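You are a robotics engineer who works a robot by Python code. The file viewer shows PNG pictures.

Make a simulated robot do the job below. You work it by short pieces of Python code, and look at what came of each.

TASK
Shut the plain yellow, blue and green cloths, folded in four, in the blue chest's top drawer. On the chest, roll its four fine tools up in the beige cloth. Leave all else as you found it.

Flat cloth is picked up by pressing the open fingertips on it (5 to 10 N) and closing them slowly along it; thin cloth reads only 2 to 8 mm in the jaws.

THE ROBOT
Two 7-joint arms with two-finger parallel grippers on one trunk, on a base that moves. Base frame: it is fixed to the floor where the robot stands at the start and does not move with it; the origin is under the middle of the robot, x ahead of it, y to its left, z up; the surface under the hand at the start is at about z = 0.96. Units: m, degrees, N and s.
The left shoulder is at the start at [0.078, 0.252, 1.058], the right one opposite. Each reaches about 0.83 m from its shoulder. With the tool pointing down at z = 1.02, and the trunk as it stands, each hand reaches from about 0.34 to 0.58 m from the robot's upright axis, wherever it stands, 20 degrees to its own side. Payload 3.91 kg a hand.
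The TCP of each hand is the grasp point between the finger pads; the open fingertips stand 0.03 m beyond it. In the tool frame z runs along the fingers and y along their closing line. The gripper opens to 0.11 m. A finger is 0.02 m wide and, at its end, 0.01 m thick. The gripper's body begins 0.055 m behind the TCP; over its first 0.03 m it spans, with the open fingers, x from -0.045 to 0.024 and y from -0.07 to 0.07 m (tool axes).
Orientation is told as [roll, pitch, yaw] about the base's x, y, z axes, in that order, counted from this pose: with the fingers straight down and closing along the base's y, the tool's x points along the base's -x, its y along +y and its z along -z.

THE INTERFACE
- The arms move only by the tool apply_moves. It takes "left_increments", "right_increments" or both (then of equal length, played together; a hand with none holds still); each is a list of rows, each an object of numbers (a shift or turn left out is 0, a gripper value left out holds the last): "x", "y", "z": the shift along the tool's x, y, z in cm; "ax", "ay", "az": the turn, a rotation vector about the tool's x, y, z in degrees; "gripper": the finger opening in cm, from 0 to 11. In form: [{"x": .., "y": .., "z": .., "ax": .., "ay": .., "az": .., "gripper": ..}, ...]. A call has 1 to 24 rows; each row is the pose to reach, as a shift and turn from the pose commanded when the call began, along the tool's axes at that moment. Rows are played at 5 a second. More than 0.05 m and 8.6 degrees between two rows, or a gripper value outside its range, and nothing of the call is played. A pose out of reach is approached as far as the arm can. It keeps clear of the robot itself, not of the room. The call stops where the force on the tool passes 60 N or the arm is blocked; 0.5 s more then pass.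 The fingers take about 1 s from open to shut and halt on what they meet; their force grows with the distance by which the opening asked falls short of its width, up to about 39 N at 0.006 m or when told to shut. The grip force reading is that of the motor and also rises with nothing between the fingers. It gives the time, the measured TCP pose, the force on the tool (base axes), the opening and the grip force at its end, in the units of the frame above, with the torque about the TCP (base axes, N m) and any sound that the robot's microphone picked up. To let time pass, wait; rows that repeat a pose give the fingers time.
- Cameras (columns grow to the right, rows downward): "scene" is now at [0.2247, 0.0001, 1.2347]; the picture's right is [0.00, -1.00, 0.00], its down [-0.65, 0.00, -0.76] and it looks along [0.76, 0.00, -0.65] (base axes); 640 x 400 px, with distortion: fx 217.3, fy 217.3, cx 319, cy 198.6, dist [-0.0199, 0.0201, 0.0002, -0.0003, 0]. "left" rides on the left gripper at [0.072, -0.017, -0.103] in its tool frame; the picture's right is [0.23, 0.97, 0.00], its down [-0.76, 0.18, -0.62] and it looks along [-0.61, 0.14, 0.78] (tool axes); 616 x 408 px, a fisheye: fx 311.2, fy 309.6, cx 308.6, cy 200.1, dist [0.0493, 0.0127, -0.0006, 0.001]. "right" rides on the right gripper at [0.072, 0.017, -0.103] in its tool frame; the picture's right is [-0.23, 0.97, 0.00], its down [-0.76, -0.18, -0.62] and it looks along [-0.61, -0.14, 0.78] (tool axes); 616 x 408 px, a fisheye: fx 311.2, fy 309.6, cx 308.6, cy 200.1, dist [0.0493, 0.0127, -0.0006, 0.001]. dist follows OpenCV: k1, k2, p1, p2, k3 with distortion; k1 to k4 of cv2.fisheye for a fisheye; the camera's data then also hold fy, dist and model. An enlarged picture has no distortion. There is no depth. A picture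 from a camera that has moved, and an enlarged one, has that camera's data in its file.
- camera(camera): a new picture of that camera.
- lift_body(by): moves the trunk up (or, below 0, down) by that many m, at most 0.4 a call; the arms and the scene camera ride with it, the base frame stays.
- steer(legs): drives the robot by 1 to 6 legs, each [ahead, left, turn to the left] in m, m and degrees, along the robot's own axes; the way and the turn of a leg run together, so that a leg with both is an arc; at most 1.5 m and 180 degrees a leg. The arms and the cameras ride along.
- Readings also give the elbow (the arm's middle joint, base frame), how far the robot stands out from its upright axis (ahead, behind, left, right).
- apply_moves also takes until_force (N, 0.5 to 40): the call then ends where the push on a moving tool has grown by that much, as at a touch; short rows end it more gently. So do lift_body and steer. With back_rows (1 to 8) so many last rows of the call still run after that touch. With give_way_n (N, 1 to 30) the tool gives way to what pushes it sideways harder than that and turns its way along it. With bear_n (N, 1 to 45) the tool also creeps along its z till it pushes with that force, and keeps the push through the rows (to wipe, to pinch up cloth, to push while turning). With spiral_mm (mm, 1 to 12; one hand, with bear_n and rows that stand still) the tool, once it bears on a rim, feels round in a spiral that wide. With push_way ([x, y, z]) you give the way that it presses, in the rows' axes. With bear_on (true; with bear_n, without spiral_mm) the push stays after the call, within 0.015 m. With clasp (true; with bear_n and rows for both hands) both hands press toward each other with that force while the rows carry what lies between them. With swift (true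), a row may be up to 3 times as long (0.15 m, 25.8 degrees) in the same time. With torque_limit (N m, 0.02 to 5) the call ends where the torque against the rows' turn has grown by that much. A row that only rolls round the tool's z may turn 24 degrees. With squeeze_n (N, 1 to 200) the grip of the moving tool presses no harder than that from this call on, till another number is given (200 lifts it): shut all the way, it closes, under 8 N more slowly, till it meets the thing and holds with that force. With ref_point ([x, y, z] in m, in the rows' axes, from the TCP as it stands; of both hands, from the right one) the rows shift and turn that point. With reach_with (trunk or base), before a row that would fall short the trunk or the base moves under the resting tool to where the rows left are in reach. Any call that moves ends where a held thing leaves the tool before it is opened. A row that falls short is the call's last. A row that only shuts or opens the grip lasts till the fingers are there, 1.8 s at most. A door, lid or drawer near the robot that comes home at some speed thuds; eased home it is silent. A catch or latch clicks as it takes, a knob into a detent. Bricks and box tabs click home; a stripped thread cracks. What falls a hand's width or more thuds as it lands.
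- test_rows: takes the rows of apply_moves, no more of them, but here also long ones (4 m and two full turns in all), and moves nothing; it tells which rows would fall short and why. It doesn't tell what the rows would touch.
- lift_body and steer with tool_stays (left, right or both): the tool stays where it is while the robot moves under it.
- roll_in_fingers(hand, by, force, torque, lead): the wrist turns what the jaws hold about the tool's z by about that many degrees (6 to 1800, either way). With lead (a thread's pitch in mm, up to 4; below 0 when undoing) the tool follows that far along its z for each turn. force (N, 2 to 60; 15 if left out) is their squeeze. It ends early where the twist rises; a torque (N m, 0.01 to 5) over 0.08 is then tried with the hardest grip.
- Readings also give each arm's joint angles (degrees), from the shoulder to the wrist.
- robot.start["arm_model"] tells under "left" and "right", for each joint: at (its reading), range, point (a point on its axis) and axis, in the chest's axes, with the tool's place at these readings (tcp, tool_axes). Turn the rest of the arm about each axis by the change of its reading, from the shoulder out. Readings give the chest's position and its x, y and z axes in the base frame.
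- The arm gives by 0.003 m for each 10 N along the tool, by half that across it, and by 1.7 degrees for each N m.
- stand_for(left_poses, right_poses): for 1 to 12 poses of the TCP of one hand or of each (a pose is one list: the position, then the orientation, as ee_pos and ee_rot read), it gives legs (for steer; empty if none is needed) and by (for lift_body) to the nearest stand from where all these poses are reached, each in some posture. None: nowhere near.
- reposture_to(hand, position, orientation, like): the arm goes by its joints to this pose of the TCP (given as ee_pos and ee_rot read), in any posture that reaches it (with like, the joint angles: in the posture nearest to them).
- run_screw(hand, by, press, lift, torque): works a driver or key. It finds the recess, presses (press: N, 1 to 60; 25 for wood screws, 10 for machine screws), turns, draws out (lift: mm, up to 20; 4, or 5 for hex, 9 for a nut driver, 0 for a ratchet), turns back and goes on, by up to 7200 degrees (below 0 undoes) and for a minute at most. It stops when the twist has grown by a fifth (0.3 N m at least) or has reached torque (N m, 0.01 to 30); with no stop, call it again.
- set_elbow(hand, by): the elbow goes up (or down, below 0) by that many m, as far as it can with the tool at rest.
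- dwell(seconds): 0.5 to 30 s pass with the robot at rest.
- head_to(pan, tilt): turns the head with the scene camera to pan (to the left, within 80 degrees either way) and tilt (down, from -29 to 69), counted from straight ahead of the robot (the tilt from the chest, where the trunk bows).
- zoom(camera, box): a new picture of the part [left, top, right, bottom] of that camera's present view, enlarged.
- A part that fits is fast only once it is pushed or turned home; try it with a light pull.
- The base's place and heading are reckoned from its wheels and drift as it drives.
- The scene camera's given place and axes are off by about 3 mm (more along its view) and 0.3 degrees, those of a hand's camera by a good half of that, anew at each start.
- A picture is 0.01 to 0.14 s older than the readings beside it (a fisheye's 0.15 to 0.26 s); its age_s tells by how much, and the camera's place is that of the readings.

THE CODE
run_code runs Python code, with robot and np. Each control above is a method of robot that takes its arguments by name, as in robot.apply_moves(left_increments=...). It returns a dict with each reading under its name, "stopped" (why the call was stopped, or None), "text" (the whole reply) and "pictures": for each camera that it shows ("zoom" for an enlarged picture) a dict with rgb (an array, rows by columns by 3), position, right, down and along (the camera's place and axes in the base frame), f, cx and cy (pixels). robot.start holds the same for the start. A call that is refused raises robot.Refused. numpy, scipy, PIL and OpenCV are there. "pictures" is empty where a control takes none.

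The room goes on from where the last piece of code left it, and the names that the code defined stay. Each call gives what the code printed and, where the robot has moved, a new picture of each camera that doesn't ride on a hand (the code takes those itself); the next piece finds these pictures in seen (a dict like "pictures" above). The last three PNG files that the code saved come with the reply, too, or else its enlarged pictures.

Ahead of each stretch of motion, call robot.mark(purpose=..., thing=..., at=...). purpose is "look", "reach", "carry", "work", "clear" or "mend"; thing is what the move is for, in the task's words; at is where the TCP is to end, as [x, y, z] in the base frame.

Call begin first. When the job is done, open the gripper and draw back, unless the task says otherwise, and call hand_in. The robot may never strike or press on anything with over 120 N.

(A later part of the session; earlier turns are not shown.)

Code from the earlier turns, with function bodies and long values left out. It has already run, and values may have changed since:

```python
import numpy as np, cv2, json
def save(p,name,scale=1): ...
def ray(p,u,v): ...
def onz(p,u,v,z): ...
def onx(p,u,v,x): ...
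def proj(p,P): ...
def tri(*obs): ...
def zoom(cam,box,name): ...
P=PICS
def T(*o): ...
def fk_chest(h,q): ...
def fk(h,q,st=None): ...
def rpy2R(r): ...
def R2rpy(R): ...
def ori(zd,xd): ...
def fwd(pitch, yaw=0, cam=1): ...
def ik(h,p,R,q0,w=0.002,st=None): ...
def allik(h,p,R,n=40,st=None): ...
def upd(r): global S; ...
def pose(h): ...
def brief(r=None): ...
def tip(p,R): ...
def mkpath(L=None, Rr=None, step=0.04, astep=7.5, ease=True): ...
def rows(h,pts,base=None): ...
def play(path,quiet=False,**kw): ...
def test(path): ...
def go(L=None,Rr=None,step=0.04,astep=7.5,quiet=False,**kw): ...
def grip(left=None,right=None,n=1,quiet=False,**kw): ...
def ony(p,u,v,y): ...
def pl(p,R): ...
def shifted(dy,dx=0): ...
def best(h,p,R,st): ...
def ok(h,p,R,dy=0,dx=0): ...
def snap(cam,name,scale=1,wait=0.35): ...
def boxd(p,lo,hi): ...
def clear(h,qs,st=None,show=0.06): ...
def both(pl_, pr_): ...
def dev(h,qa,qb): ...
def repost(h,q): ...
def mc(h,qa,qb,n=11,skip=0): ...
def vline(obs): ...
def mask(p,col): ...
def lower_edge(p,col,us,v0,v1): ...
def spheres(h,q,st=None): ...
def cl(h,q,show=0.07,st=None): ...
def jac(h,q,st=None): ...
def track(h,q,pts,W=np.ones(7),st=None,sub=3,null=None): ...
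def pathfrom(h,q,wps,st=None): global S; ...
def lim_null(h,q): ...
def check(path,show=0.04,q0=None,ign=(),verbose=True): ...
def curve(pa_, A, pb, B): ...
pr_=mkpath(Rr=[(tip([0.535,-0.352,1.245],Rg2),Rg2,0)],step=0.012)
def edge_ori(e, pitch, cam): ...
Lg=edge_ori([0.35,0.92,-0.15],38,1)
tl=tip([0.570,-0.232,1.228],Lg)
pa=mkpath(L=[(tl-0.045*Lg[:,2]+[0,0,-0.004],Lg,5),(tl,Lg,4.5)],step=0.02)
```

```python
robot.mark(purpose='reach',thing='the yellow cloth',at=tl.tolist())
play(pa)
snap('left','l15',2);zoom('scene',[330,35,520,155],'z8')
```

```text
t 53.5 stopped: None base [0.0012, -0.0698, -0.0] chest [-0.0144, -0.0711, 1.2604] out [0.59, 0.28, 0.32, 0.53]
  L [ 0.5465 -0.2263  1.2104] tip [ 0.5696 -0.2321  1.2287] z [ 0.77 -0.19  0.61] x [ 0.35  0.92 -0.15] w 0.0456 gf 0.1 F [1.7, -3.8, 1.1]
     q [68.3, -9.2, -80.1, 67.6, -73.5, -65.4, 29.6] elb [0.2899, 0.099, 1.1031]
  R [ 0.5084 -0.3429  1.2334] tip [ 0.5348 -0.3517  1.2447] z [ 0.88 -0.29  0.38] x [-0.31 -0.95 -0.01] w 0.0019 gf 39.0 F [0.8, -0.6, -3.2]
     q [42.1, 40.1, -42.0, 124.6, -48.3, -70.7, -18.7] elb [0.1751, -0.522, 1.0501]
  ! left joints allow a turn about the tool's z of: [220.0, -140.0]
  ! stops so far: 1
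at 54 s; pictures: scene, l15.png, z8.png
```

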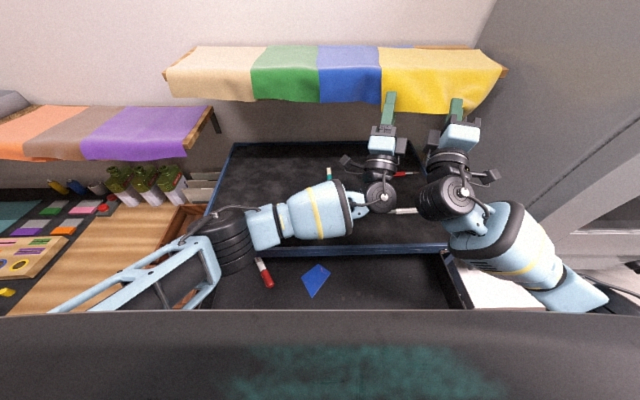

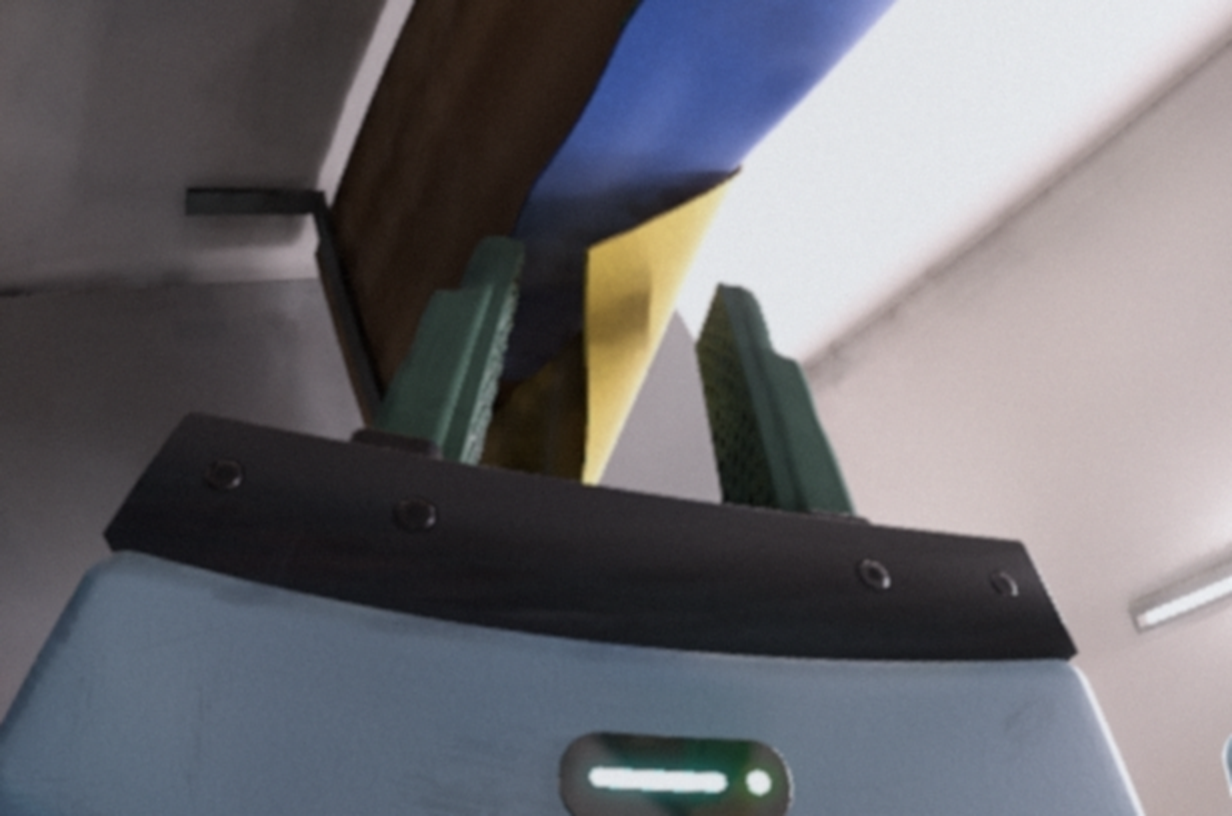

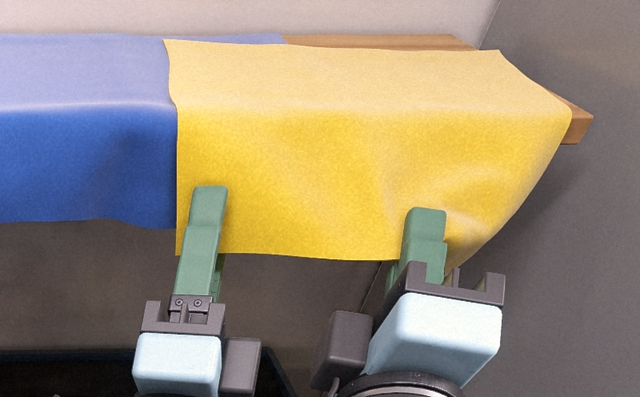

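```python
def intool(h,X):
    p,R=pose(h);return (R.T@(np.array(X)-p)).round(4)
X,e=T(('l15',587,247,2),('l14',563,178,2));print(X,e,intool('left',X))
X,e=T(('l15',587,247,2),('z8',176,255,1));print(X,e,intool('left',X))
grip(left=0)
snap('left','l16',2);zoom('scene',[330,35,520,155],'z8')
```

```text
[ 0.5598 -0.2059  1.1956] [0.0008, 0.0008] [ 0.0257 -0.0118 -0.0028]
[ 0.5681 -0.2124  1.205 ] [0.0007, 0.0007] [ 0.0213 -0.0111  0.0106]
t 54.3 stopped: None base [0.0012, -0.0698, -0.0] chest [-0.0143, -0.0711, 1.2604] out [0.58, 0.28, 0.32, 0.53]
  L [ 0.5467 -0.2261  1.21  ] tip [ 0.5698 -0.2319  1.2283] z [ 0.77 -0.19  0.61] x [ 0.35  0.92 -0.15] w 0.0019 gf 38.9 F [1.8, -3.9, 1.2]
     q [68.3, -9.1, -80.1, 67.6, -73.5, -65.4, 29.6] elb [0.2899, 0.099, 1.1031]
  R [ 0.5083 -0.343   1.2335] tip [ 0.5347 -0.3518  1.2448] z [ 0.88 -0.29  0.38] x [-0.31 -0.95 -0.01] w 0.0019 gf 39.7 F [0.7, -0.7, -3.2]
     q [42.1, 40.1, -42.0, 124.6, -48.3, -70.7, -18.8] elb [0.1751, -0.522, 1.0501]
  ! left joints allow a turn about the tool's z of: [220.0, -140.0]
  ! stops so far: 1
at 54 s; pictures: scene, l16.png, z8.png
```

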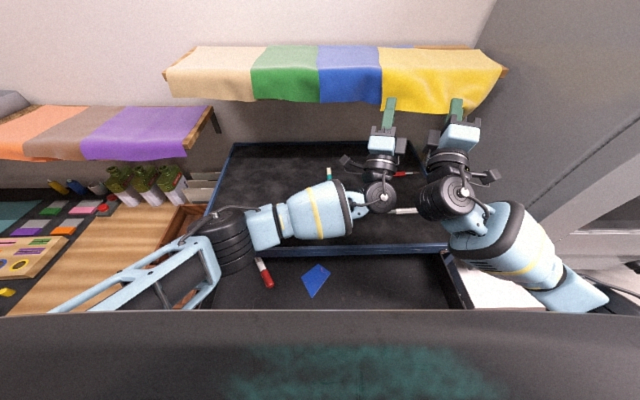

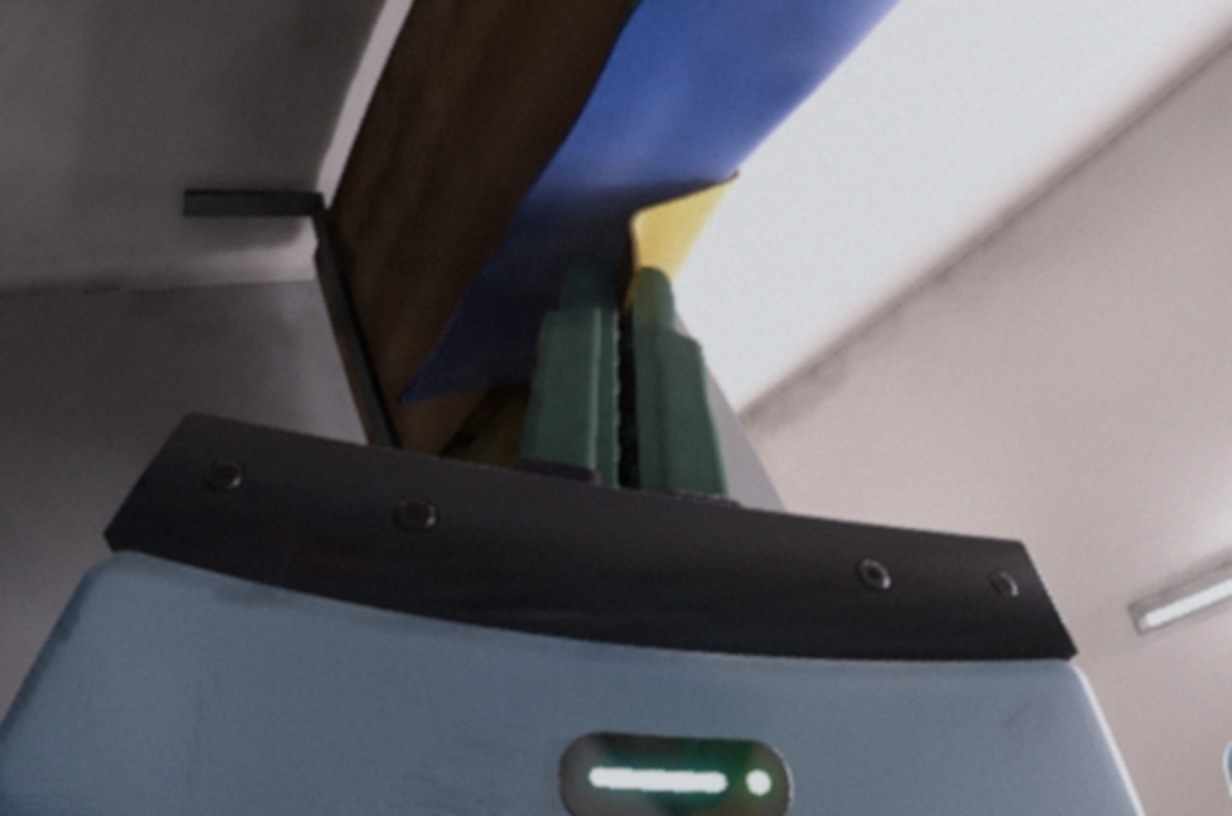

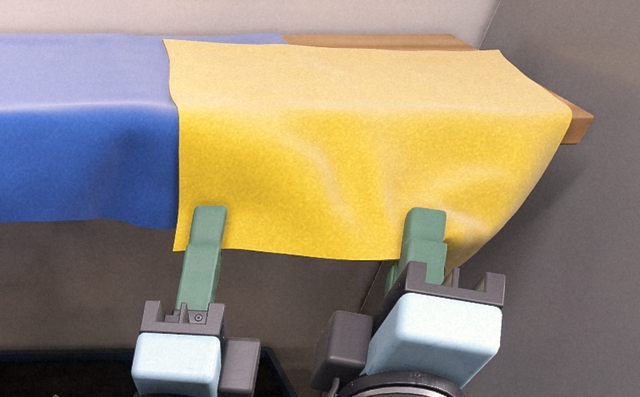

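```python
Lg2=fwd(33,-3,1);Rg3=fwd(28,-15,-1)
pa=mkpath([(tip([0.560,-0.150,1.232],Lg2),Lg2,0)],[(tip([0.553,-0.275,1.236],Rg3),Rg3,0)],step=0.012)
w,Q=check(pa)
if w>0.015:
    robot.mark(purpose='carry',thing='the yellow cloth',at=pa['left'][-1][0].tolist())
    play(pa)
    snap('left','l17',2,wait=0.5);snap('right','r17',2,wait=0);zoom('scene',[290,35,520,165],'z8')
```

```text
left 8 rows; end q [ 65.   1. -77.  85. -66. -73.   1.] elbow [0.29  0.155 1.084] err 0.0 min|j6| 66.0 max j4 85.0 {}
right 8 rows; end q [ 45.  30. -49. 115. -61. -68. -15.] elbow [ 0.204 -0.468  1.031] err 0.0 min|j6| 68.0 max j4 124.0 {}
  hands (-0.009, 'wrist', 'wrist', 7)
at 54 s; pictures: none, as the robot has not moved
```

```python
Lg2=edge_ori([0.28,0.96,-0.08],35,1);Rg3=fwd(26,-13,-1)
pa=mkpath([(tip([0.566,-0.152,1.230],Lg2),Lg2,0)],[(tip([0.545,-0.275,1.240],Rg3),Rg3,0)],step=0.012)
w,Q=check(pa)
if w>0.015:
    robot.mark(purpose='carry',thing='the yellow cloth',at=pa['left'][-1][0].tolist())
    play(pa)
    snap('left','l17',2,wait=0.5);snap('right','r17',2,wait=0);zoom('scene',[290,35,520,165],'z8')
```

```text
left 8 rows; end q [ 67.   5. -78.  87. -68. -65.  17.] elbow [0.295 0.182 1.09 ] err 0.0 min|j6| 65.0 max j4 87.0 {}
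right 8 rows; end q [ 45.  31. -49. 119. -57. -68. -17.] elbow [ 0.201 -0.476  1.034] err 0.0 min|j6| 68.0 max j4 124.0 {}
  hands (0.027, 'body', 'body', 0)
t 56.4 stopped: None base [0.0012, -0.0698, -0.0] chest [-0.0142, -0.0713, 1.2603] out [0.58, 0.28, 0.32, 0.48]
  L [ 0.5424 -0.1469  1.2126] tip [ 0.5664 -0.1525  1.2298] z [ 0.8  -0.19  0.57] x [ 0.28  0.96 -0.08] w 0.0019 gf 38.3 F [1.6, -4.0, 1.0]
     q [66.6, 5.2, -78.3, 86.7, -67.6, -65.2, 16.5] elb [0.2949, 0.182, 1.0898]
  R [ 0.5184 -0.2689  1.2264] tip [ 0.5447 -0.2749  1.2395] z [ 0.88 -0.2   0.44] x [-0.22 -0.97  0.  ] w 0.0019 gf 39.1 F [0.5, -0.3, -3.5]
     q [44.3, 30.7, -47.8, 119.3, -56.6, -67.2, -17.9] elb [0.199, -0.4743, 1.0309]
  ! left joints allow a turn about the tool's z of: [230.0, -160.0]
  ! right joints allow a turn about the tool's z of: [190.0, -220.0]
  ! stops so far: 1
at 57 s; pictures: scene, l17.png, r17.png, z8.png
```

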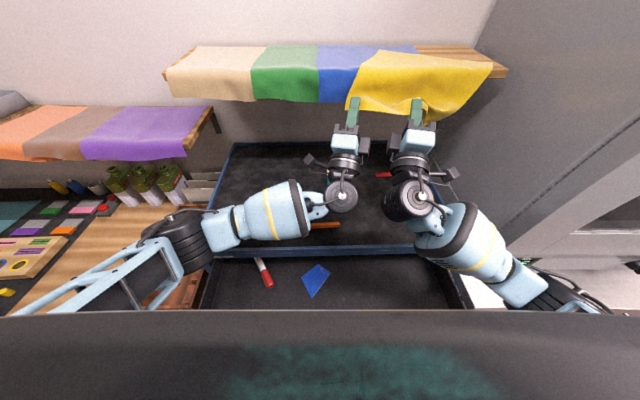

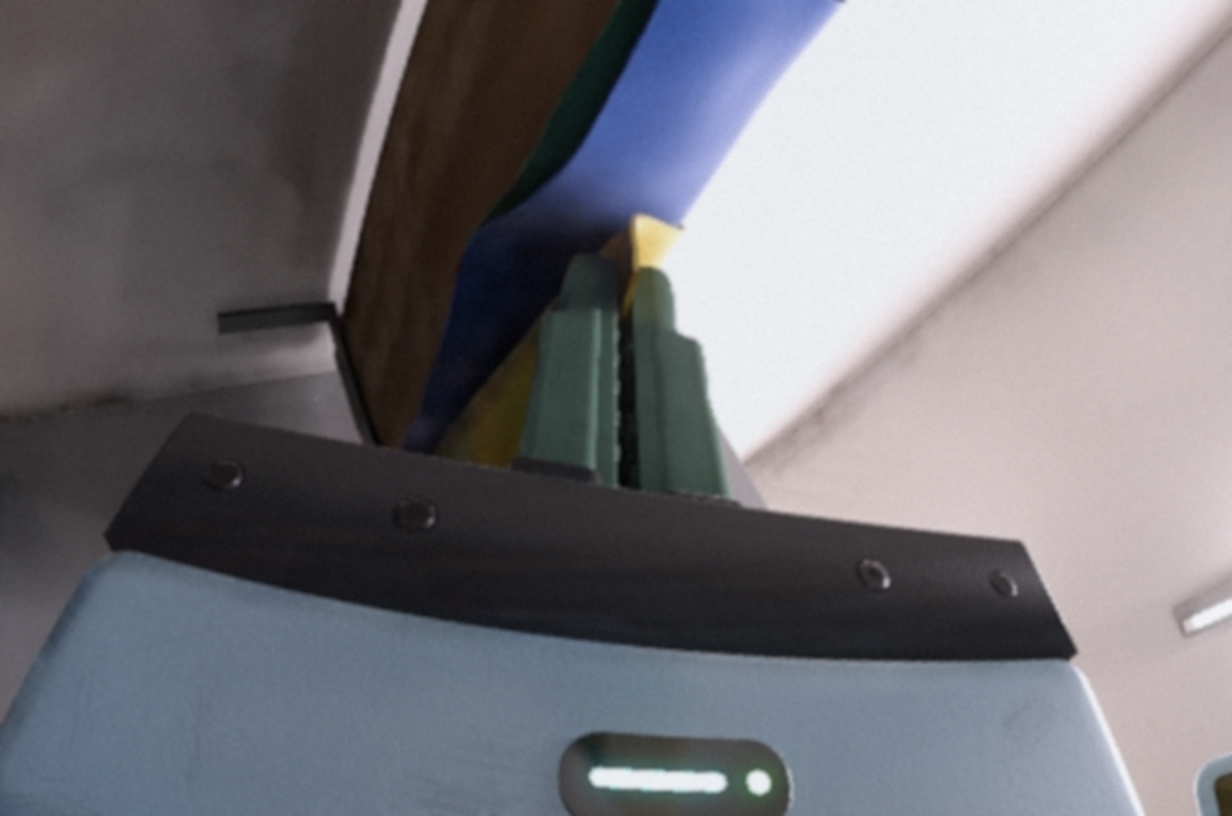

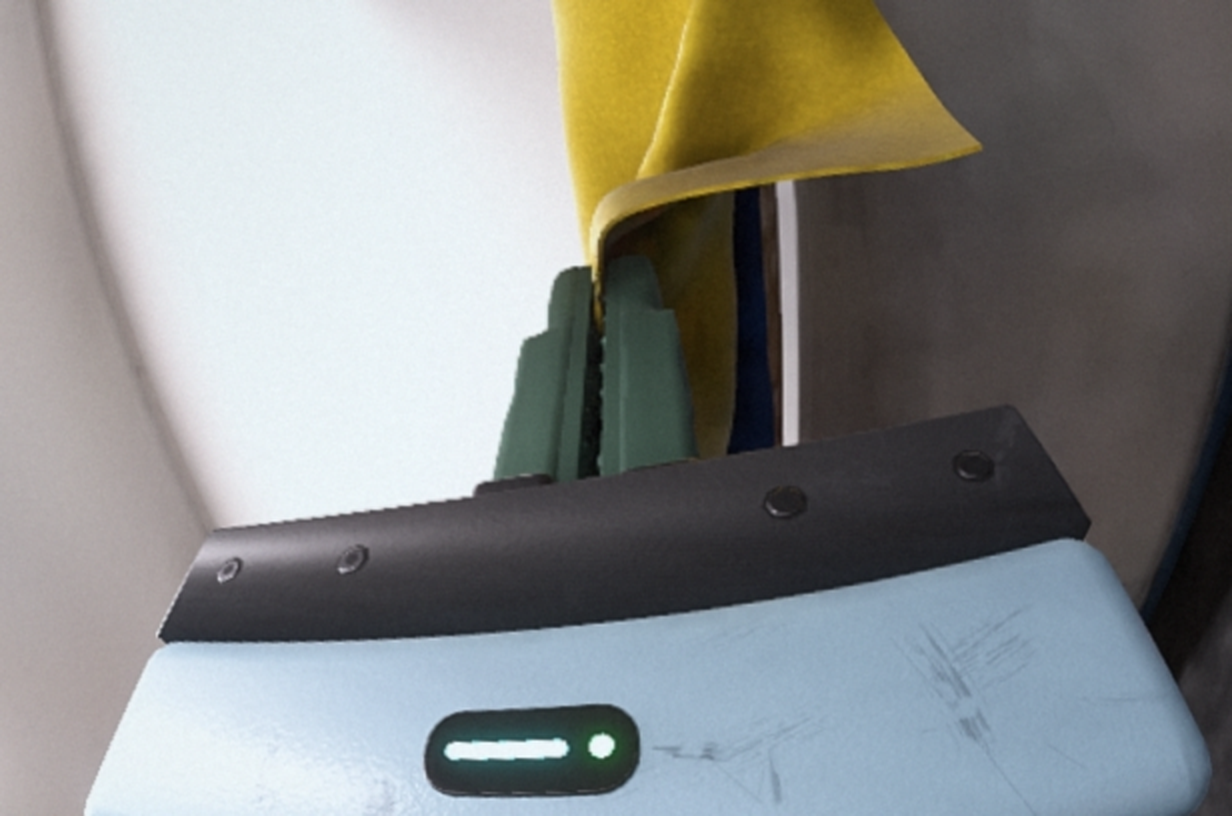

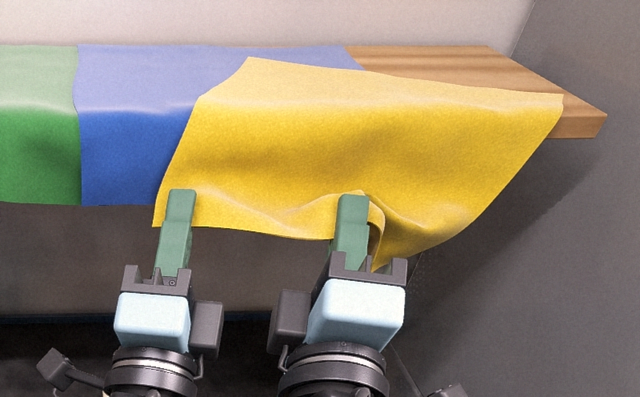

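```python
pl0,Rl0=pose('left');pr0,Rr0=pose('right')
tL=pl0+0.03*Rl0[:,2];tR=pr0+0.03*Rr0[:,2];print(np.linalg.norm(tL-tR))
pa=mkpath([(tip([0.53,-0.135,1.29],fwd(10,-9,1)),fwd(10,-9,1),0),(tip([0.44,-0.09,1.335],fwd(-40,-6,1)),fwd(-40,-6,1),0)],
          [(tip([0.52,-0.259,1.292],fwd(8,-6,-1)),fwd(8,-6,-1),0),(tip([0.44,-0.215,1.335],fwd(-40,0,-1)),fwd(-40,0,-1),0)],step=0.02,astep=5)
w,Q=check(pa);r=test(pa)
```

```text
0.1246811912881289
left 17 rows; end q [ 101.    2.  -51.  108.   45. -113.  -21.] elbow [0.337 0.166 1.294] err 0.0504 min|j6| 65.0 max j4 114.0 {}
right 17 rows; end q [ 106.   32.  -54.  123.   64. -113.  -17.] elbow [ 0.296 -0.478  1.317] err 0.0488 min|j6| 68.0 max j4 135.0 {'oven': (0.0, 'upper', 15)}
  hands (0.003, 'body', 'body', 14)
17 rows: every row is in reach
at 57 s; pictures: scene
```

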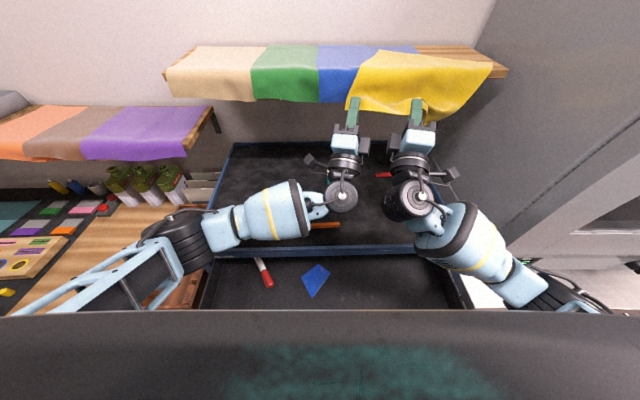

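```python
def W(p,pitch,yaw,cam,g=0):
    R=fwd(pitch,yaw,cam);return (tip(p,R),R,g)
for pit,zz,xx in [(-15,1.26,0.48),(-25,1.26,0.47),(-20,1.25,0.49)]:
    pa=mkpath([W([0.52,-0.13,1.255],15,-12,1),W([0.485,-0.04,zz],pit*0.5,-10,1),W([xx,0.10,zz],pit,-10,1)],
          [W([0.51,-0.254,1.257],12,-7,-1),W([0.482,-0.165,zz],pit*0.5,0,-1),W([xx,-0.025,zz],pit,5,-1)],step=0.02,astep=5)
    w,Q=check(pa);r=test(pa)
```

```text
left 18 rows; end q [ 63.  39. -37. 140.  22. -92. -39.] elbow [0.241 0.378 1.126] err 0.0 min|j6| 65.0 max j4 140.0 {}
right 18 rows; end q [  64.   -8.  -53.  116.  -17. -106.  -47.] elbow [ 0.289 -0.256  1.094] err 0.0 min|j6| 68.0 max j4 137.0 {}
  hands (0.031, 'body', 'body', 0)
18 rows: every row is in reach
left 18 rows; end q [  67.   33.  -32.  138.   32. -104.  -43.] elbow [0.265 0.35  1.132] err 0.0 min|j6| 65.0 max j4 138.0 {}
right 18 rows; end q [  66.  -12.  -47.  114.  -11. -113.  -50.] elbow [ 0.29  -0.23   1.109] err 0.0084 min|j6| 68.0 max j4 136.0 {}
  hands (0.031, 'body', 'body', 0)
18 rows: every row is in reach
left 18 rows; end q [ 64.  37. -36. 137.  26. -94. -41.] elbow [0.249 0.368 1.126] err 0.0 min|j6| 65.0 max j4 137.0 {}
right 18 rows; end q [  65.   -9.  -50.  114.  -13. -108.  -48.] elbow [ 0.29  -0.251  1.097] err 0.0 min|j6| 68.0 max j4 137.0 {}
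  hands (0.031, 'body', 'body', 0)
18 rows: every row is in reach
at 57 s; pictures: scene
```

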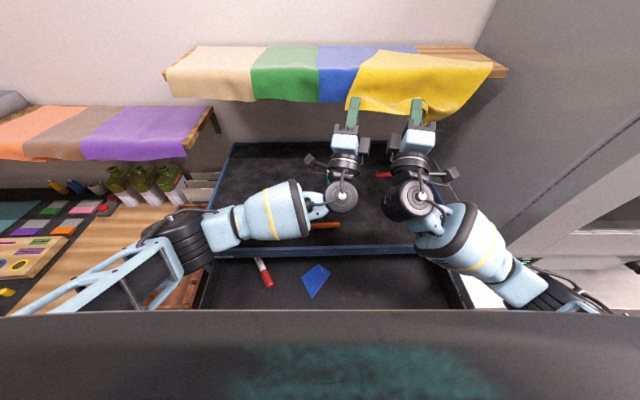

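```python
pa=mkpath([W([0.52,-0.13,1.26],15,-12,1),W([0.48,-0.05,1.275],-12,-10,1)],
          [W([0.51,-0.254,1.262],12,-7,-1),W([0.477,-0.175,1.275],-12,2,-1)],step=0.015,astep=4)
w,Q=check(pa)
if w>0.015:
    robot.mark(purpose='carry',thing='the yellow cloth',at=pa['left'][-1][0].tolist())
    play(pa)
    snap('left','l18',2,wait=1.0);snap('right','r18',2,wait=0);snap('scene','s18',2,wait=0)
```

```text
left 13 rows; end q [  72.   12.  -54.  129.    2. -103.  -37.] elbow [0.311 0.227 1.131] err 0.0 min|j6| 65.0 max j4 129.0 {}
right 13 rows; end q [  62.   13.  -41.  135.   -5. -108.  -49.] elbow [ 0.286 -0.38   1.085] err 0.0 min|j6| 68.0 max j4 137.0 {}
  hands (0.031, 'body', 'body', 0)
t 59.8 stopped: None base [0.0012, -0.0698, -0.0] chest [-0.0142, -0.071, 1.2603] out [0.48, 0.28, 0.37, 0.39]
  L [ 0.45   -0.045   1.2812] tip [ 0.4789 -0.0501  1.2749] z [ 0.96 -0.17 -0.21] x [0.17 0.98 0.  ] w 0.0019 gf 38.9 F [0.7, -5.3, 1.3]
     q [71.8, 11.7, -53.6, 128.8, 1.6, -103.4, -37.6] elb [0.3111, 0.2252, 1.1291]
  R [ 0.4473 -0.1749  1.2812] tip [ 0.4766 -0.1739  1.2751] z [ 0.98  0.03 -0.2 ] x [ 0.03 -1.   -0.  ] w 0.0019 gf 39.2 F [1.3, 1.1, -2.6]
     q [62.4, 13.5, -41.8, 135.5, -4.9, -107.8, -48.9] elb [0.286, -0.381, 1.086]
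  ! left joints allow a turn about the tool's z of: [220.0, -90.0]
  ! right joints allow a turn about the tool's z of: [80.0, -230.0]
  ! stops so far: 1
at 62 s; pictures: scene, l18.png, r18.png, s18.png
```

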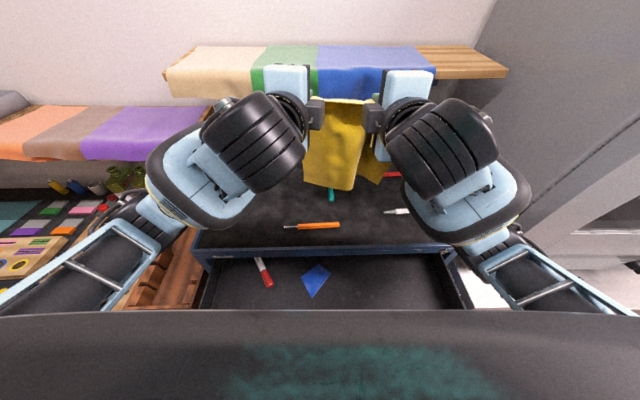

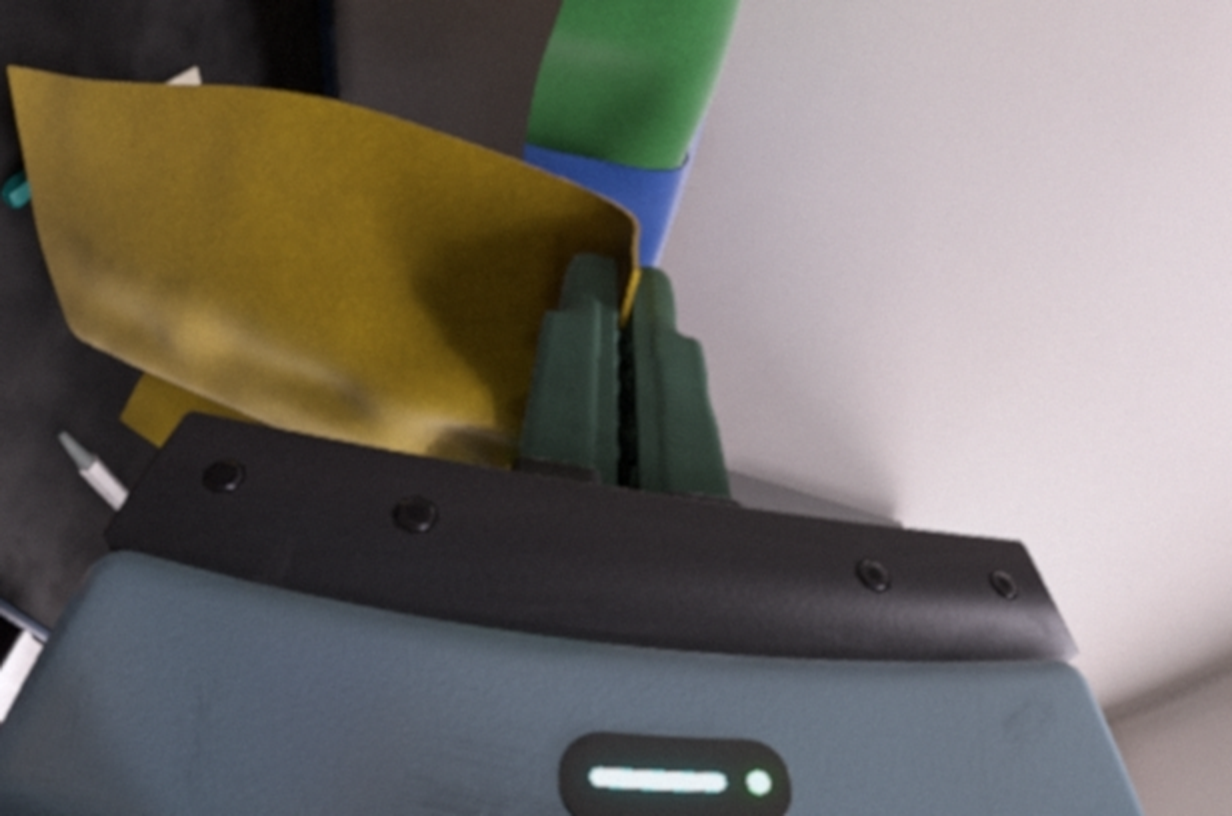

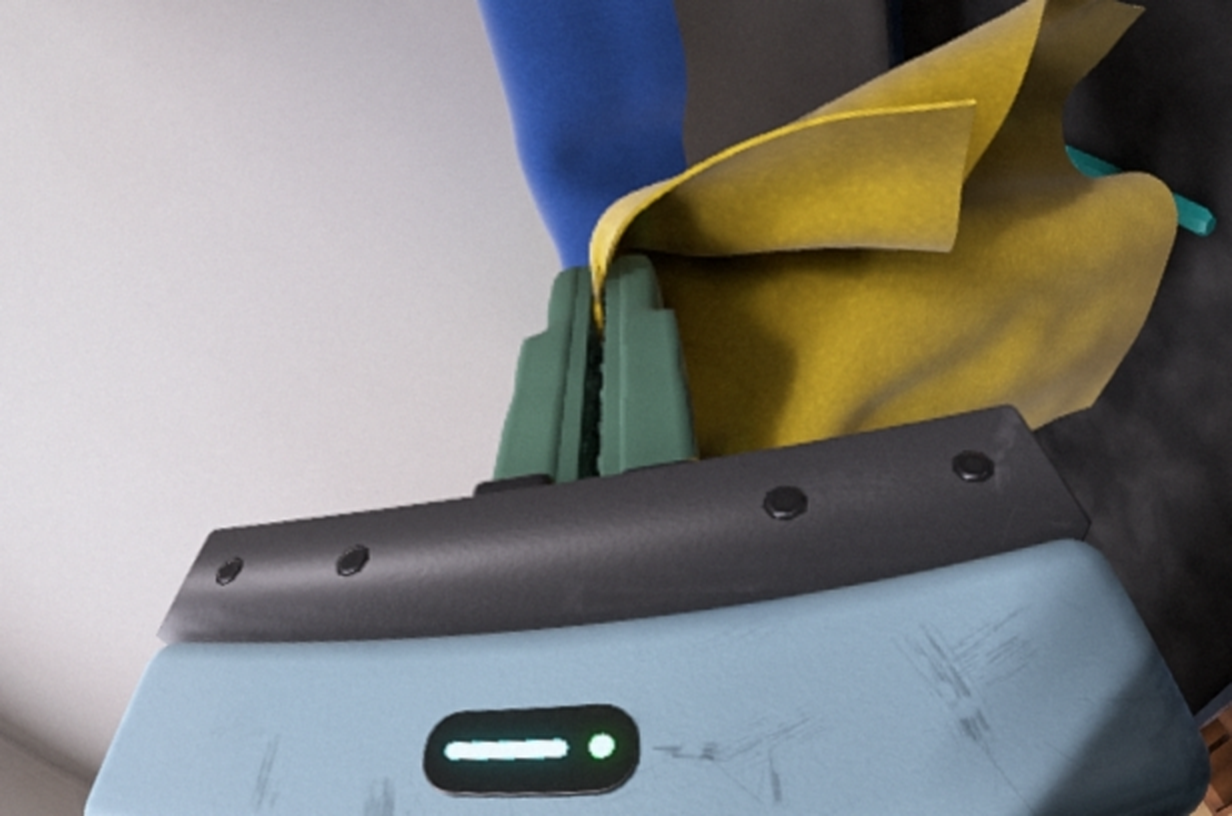

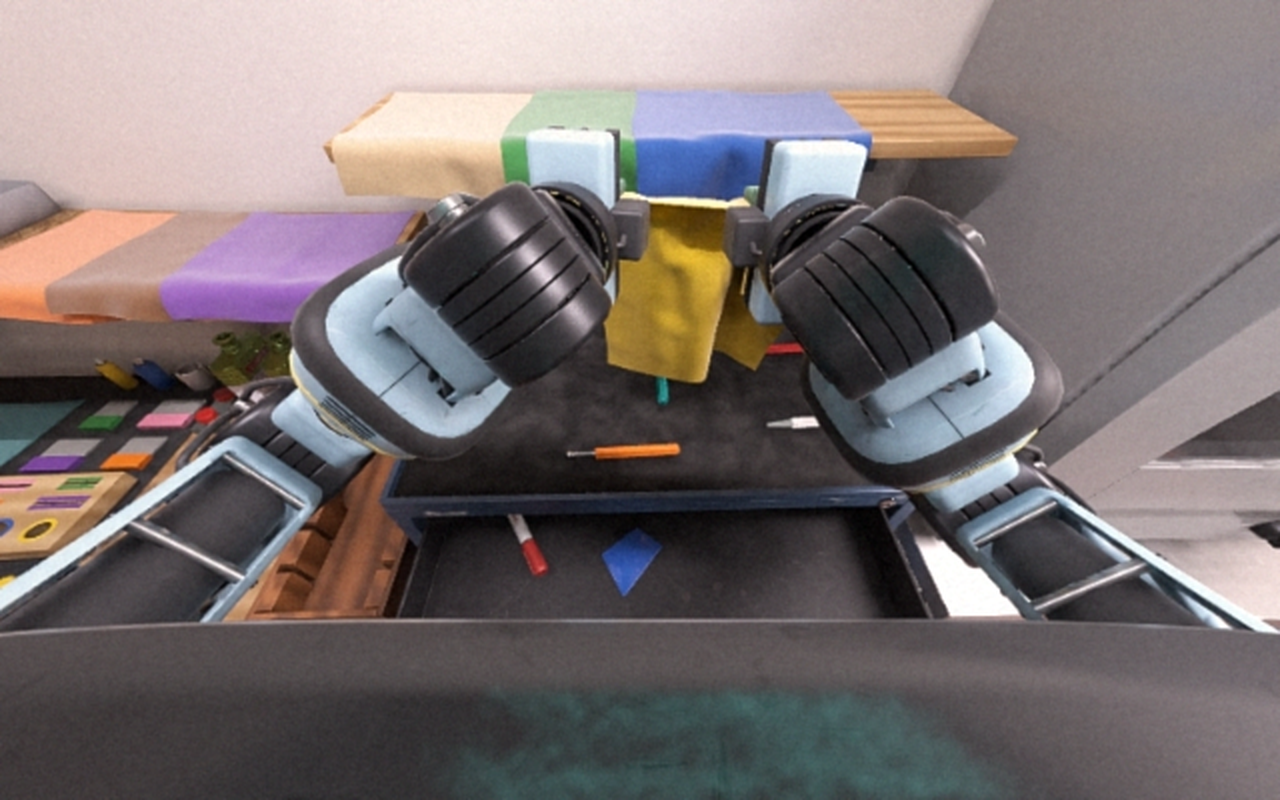

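```python
p0,Rr0=pose('right')
robot.mark(purpose='work',thing='the yellow cloth',at=(p0+[0,-0.09,0]).tolist())
grip(right=0,n=2,squeeze_n=1)
go(Rr=[(p0+[0,-0.025,0],None,0)],step=0.008,until_force=8)
snap('right','r19',2,wait=0.3);snap('left','l19',2,wait=0)
```

```text
t 62.3 stopped: None base [0.0012, -0.0698, -0.0] chest [-0.0142, -0.0711, 1.2603] out [0.48, 0.28, 0.37, 0.39]
  L [ 0.4503 -0.045   1.2812] tip [ 0.4792 -0.05    1.275 ] z [ 0.96 -0.17 -0.21] x [ 0.17  0.99 -0.  ] w 0.0019 gf 39.4 F [0.8, -4.4, 1.3]
     q [71.8, 11.7, -53.6, 128.7, 1.4, -103.4, -37.6] elb [0.3111, 0.2252, 1.1291]
  R [ 0.4475 -0.1754  1.2811] tip [ 0.4769 -0.1744  1.275 ] z [ 0.98  0.03 -0.2 ] x [ 0.03 -1.   -0.  ] w 0.0022 gf 4.0 F [0.8, 0.0, -2.3]
     q [62.3, 13.6, -41.8, 135.5, -5.0, -107.7, -48.9] elb [0.286, -0.382, 1.0861]
  ! right joints allow a turn about the tool's z of: [80.0, -230.0]
  ! stops so far: 1
t 63.9 stopped: None base [0.0012, -0.0698, -0.0] chest [-0.0142, -0.0711, 1.2603] out [0.48, 0.28, 0.37, 0.4]
  L [ 0.4503 -0.0464  1.281 ] tip [ 0.4792 -0.0515  1.2748] z [ 0.96 -0.17 -0.21] x [ 0.18  0.98 -0.  ] w 0.0019 gf 39.3 F [1.2, -8.8, 1.0]
     q [71.8, 11.6, -53.7, 128.6, 1.5, -103.2, -37.6] elb [0.3108, 0.2239, 1.1291]
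  R [ 0.4477 -0.1984  1.2819] tip [ 0.477  -0.1972  1.2758] z [ 0.98  0.04 -0.2 ] x [ 0.04 -1.   -0.  ] w 0.0022 gf 3.5 F [0.6, 4.4, -2.5]
     q [61.0, 16.7, -38.1, 137.5, -1.5, -106.5, -49.9] elb [0.2789, -0.401, 1.0829]
  ! right joints allow a turn about the tool's z of: [90.0, -220.0]
  ! stops so far: 1
at 65 s; pictures: scene, r19.png, l19.png
```

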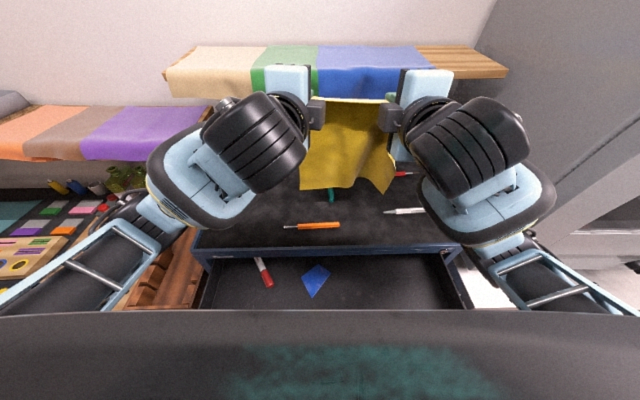

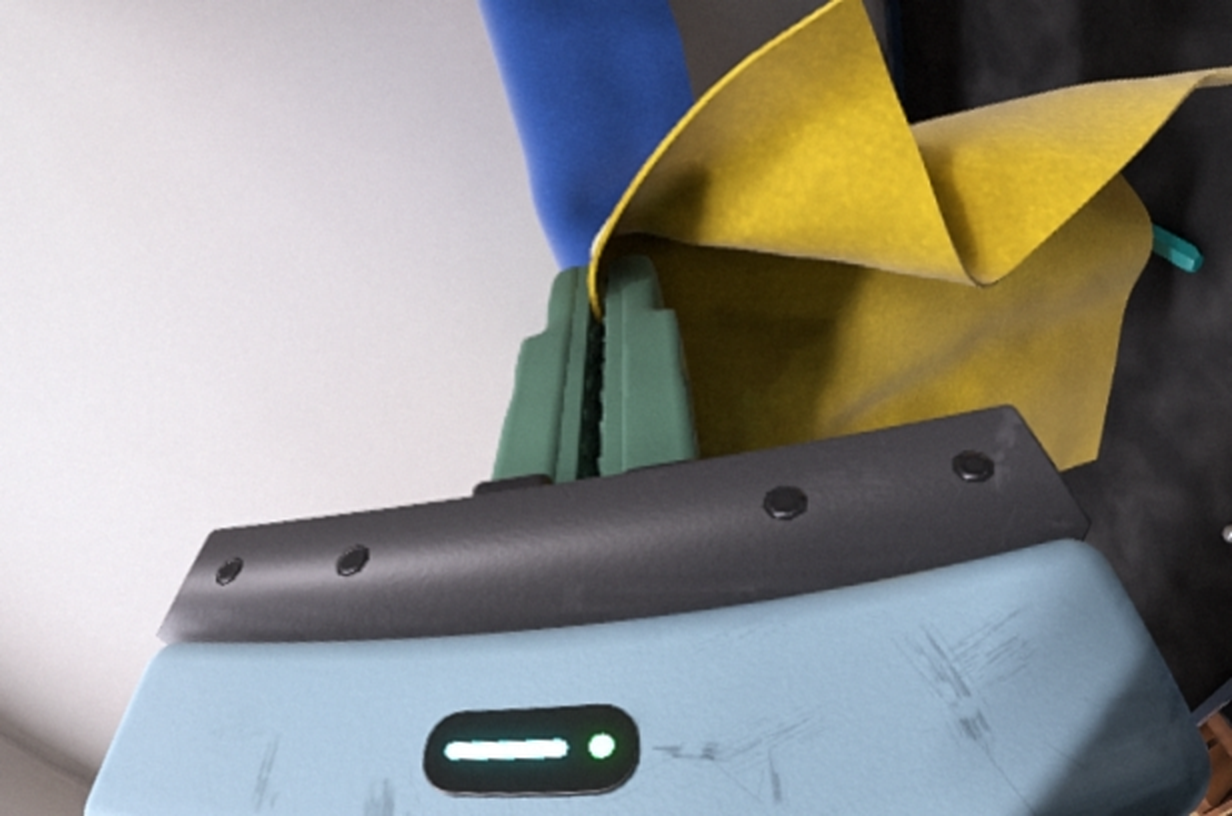

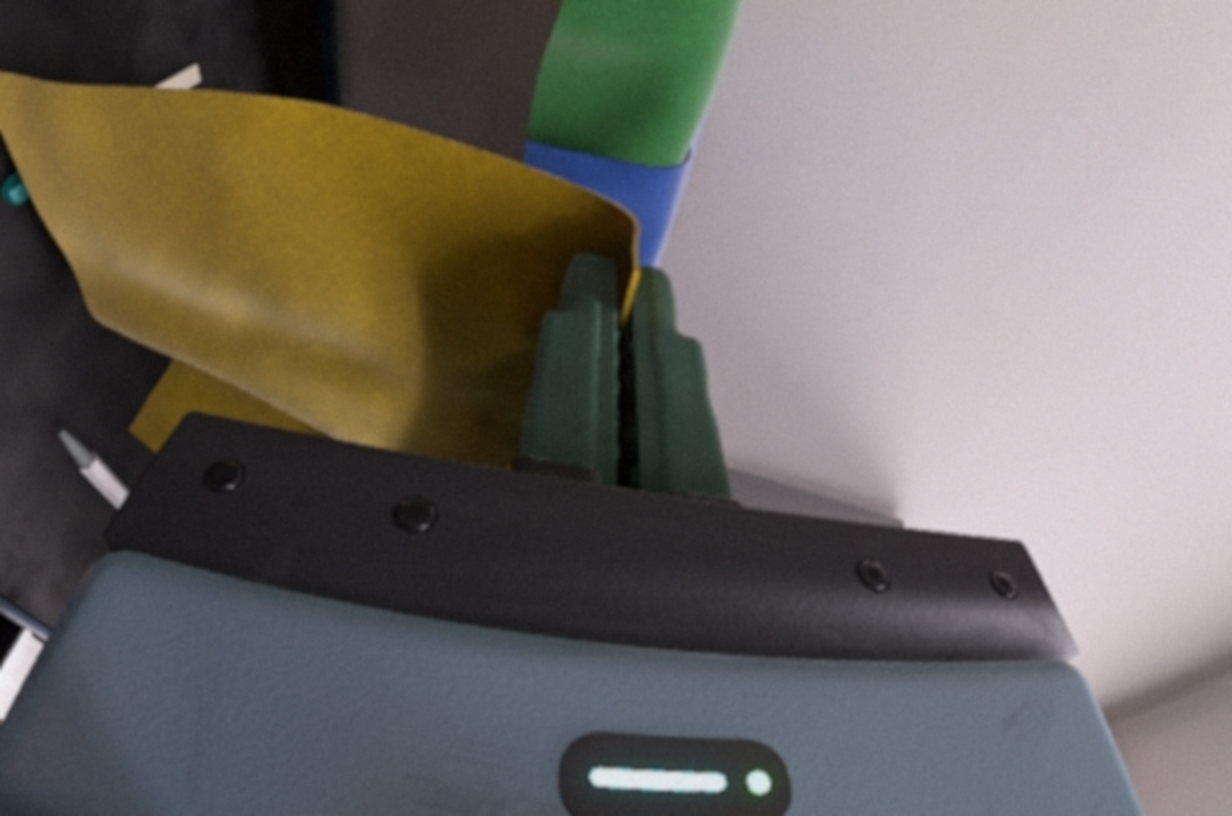

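```python
p0,Rl0=pose('left')
pa=mkpath(L=[(p0+[0,0.036,0],None,0)],step=0.008);check(pa)
robot.mark(purpose='work',thing='the yellow cloth',at=(p0+[0,0.065,0]).tolist())
play(pa,until_force=8)
snap('right','r20',2,wait=0.3);zoom('scene',[260,60,460,210],'z9')
```

```text
left 6 rows; end q [  70.   17.  -50.  133.    5. -102.  -39.] elbow [0.302 0.257 1.124] err 0.0 min|j6| 102.0 max j4 133.0 {}
t 66.7 stopped: None base [0.0012, -0.0698, -0.0] chest [-0.0142, -0.071, 1.2603] out [0.48, 0.28, 0.4, 0.4]
  L [ 0.4506 -0.0103  1.2808] tip [ 0.4795 -0.0154  1.2745] z [ 0.96 -0.17 -0.21] x [0.18 0.98 0.  ] w 0.0019 gf 39.0 F [1.0, -8.7, 1.2]
     q [69.9, 17.1, -49.9, 132.7, 4.9, -101.8, -38.9] elb [0.3021, 0.2569, 1.1229]
  R [ 0.4477 -0.1983  1.2817] tip [ 0.477  -0.1971  1.2756] z [ 0.98  0.04 -0.2 ] x [ 0.04 -1.   -0.  ] w 0.0022 gf 3.9 F [0.7, 4.2, -2.4]
     q [60.9, 16.8, -38.2, 137.5, -1.5, -106.4, -49.9] elb [0.279, -0.4008, 1.082]
  ! left joints allow a turn about the tool's z of: [230.0, -100.0]
  ! stops so far: 1
at 68 s; pictures: scene, r20.png, z9.png
```

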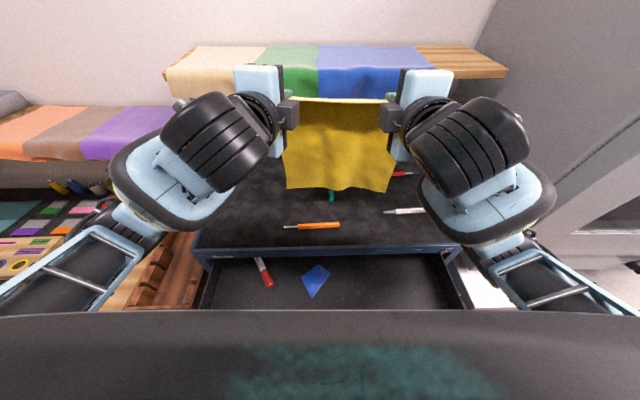

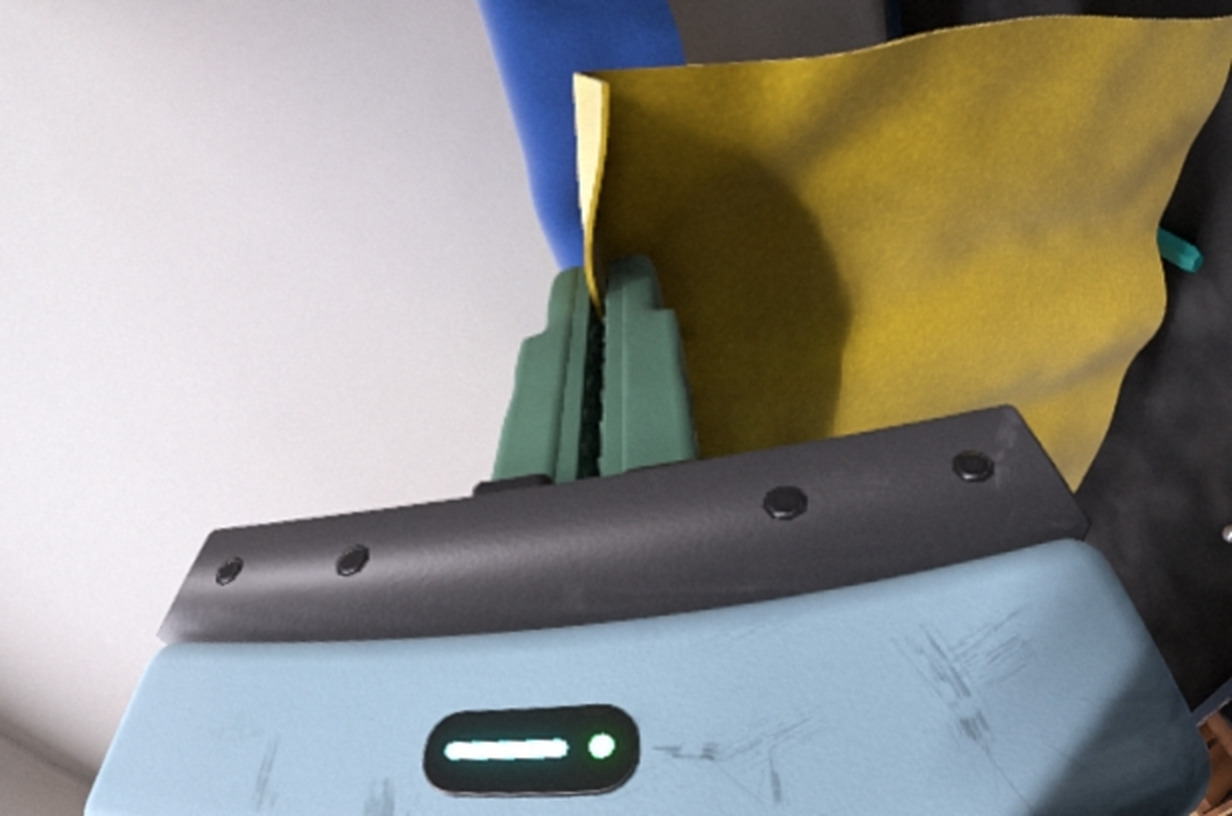

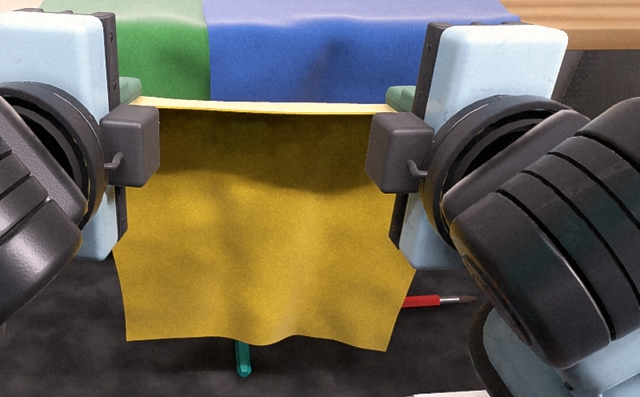

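```python
def toolplane(h,p,u,v,axis,val):
    o,d=ray(p,u,v);p0,R=pose(h);o=R.T@(o-p0);d=R.T@d
    return (o+d*(val-o[axis])/d[axis]).round(4)
p=P['r20']
print('edge at finger',toolplane('right',p,600/2,316/2,0,0.01),'tip corner',toolplane('right',p,610/2,259/2,0,0.01))
for zz in [0.008,0.012,0.016]: print(toolplane('right',p,607/2,84/2,2,zz))
snap('left','l20',2,wait=0)
print('L corner',[toolplane('left',P['l20'],637/2,217/2,2,zz) for zz in (0.006,0.01)], toolplane('left',P['l20'],624/2,322/2,0,0.01))
print(onx(P['z9'],126,341,0.49),onx(P['z9'],386,351,0.49))
```

```text
edge at finger [ 0.01   -0.0009  0.006 ] tip corner [0.01   0.0009 0.0323]
[0.0547 0.0113 0.008 ]
[0.054  0.0111 0.012 ]
[0.0534 0.0109 0.016 ]
L corner [array([ 0.0304, -0.004 ,  0.006 ]), array([ 0.0289, -0.0035,  0.01  ])] [ 0.01   -0.0016  0.0014]
[0.49   0.014  1.0359] [ 0.49   -0.2463  1.0219]
at 68 s; pictures: l20.png
```

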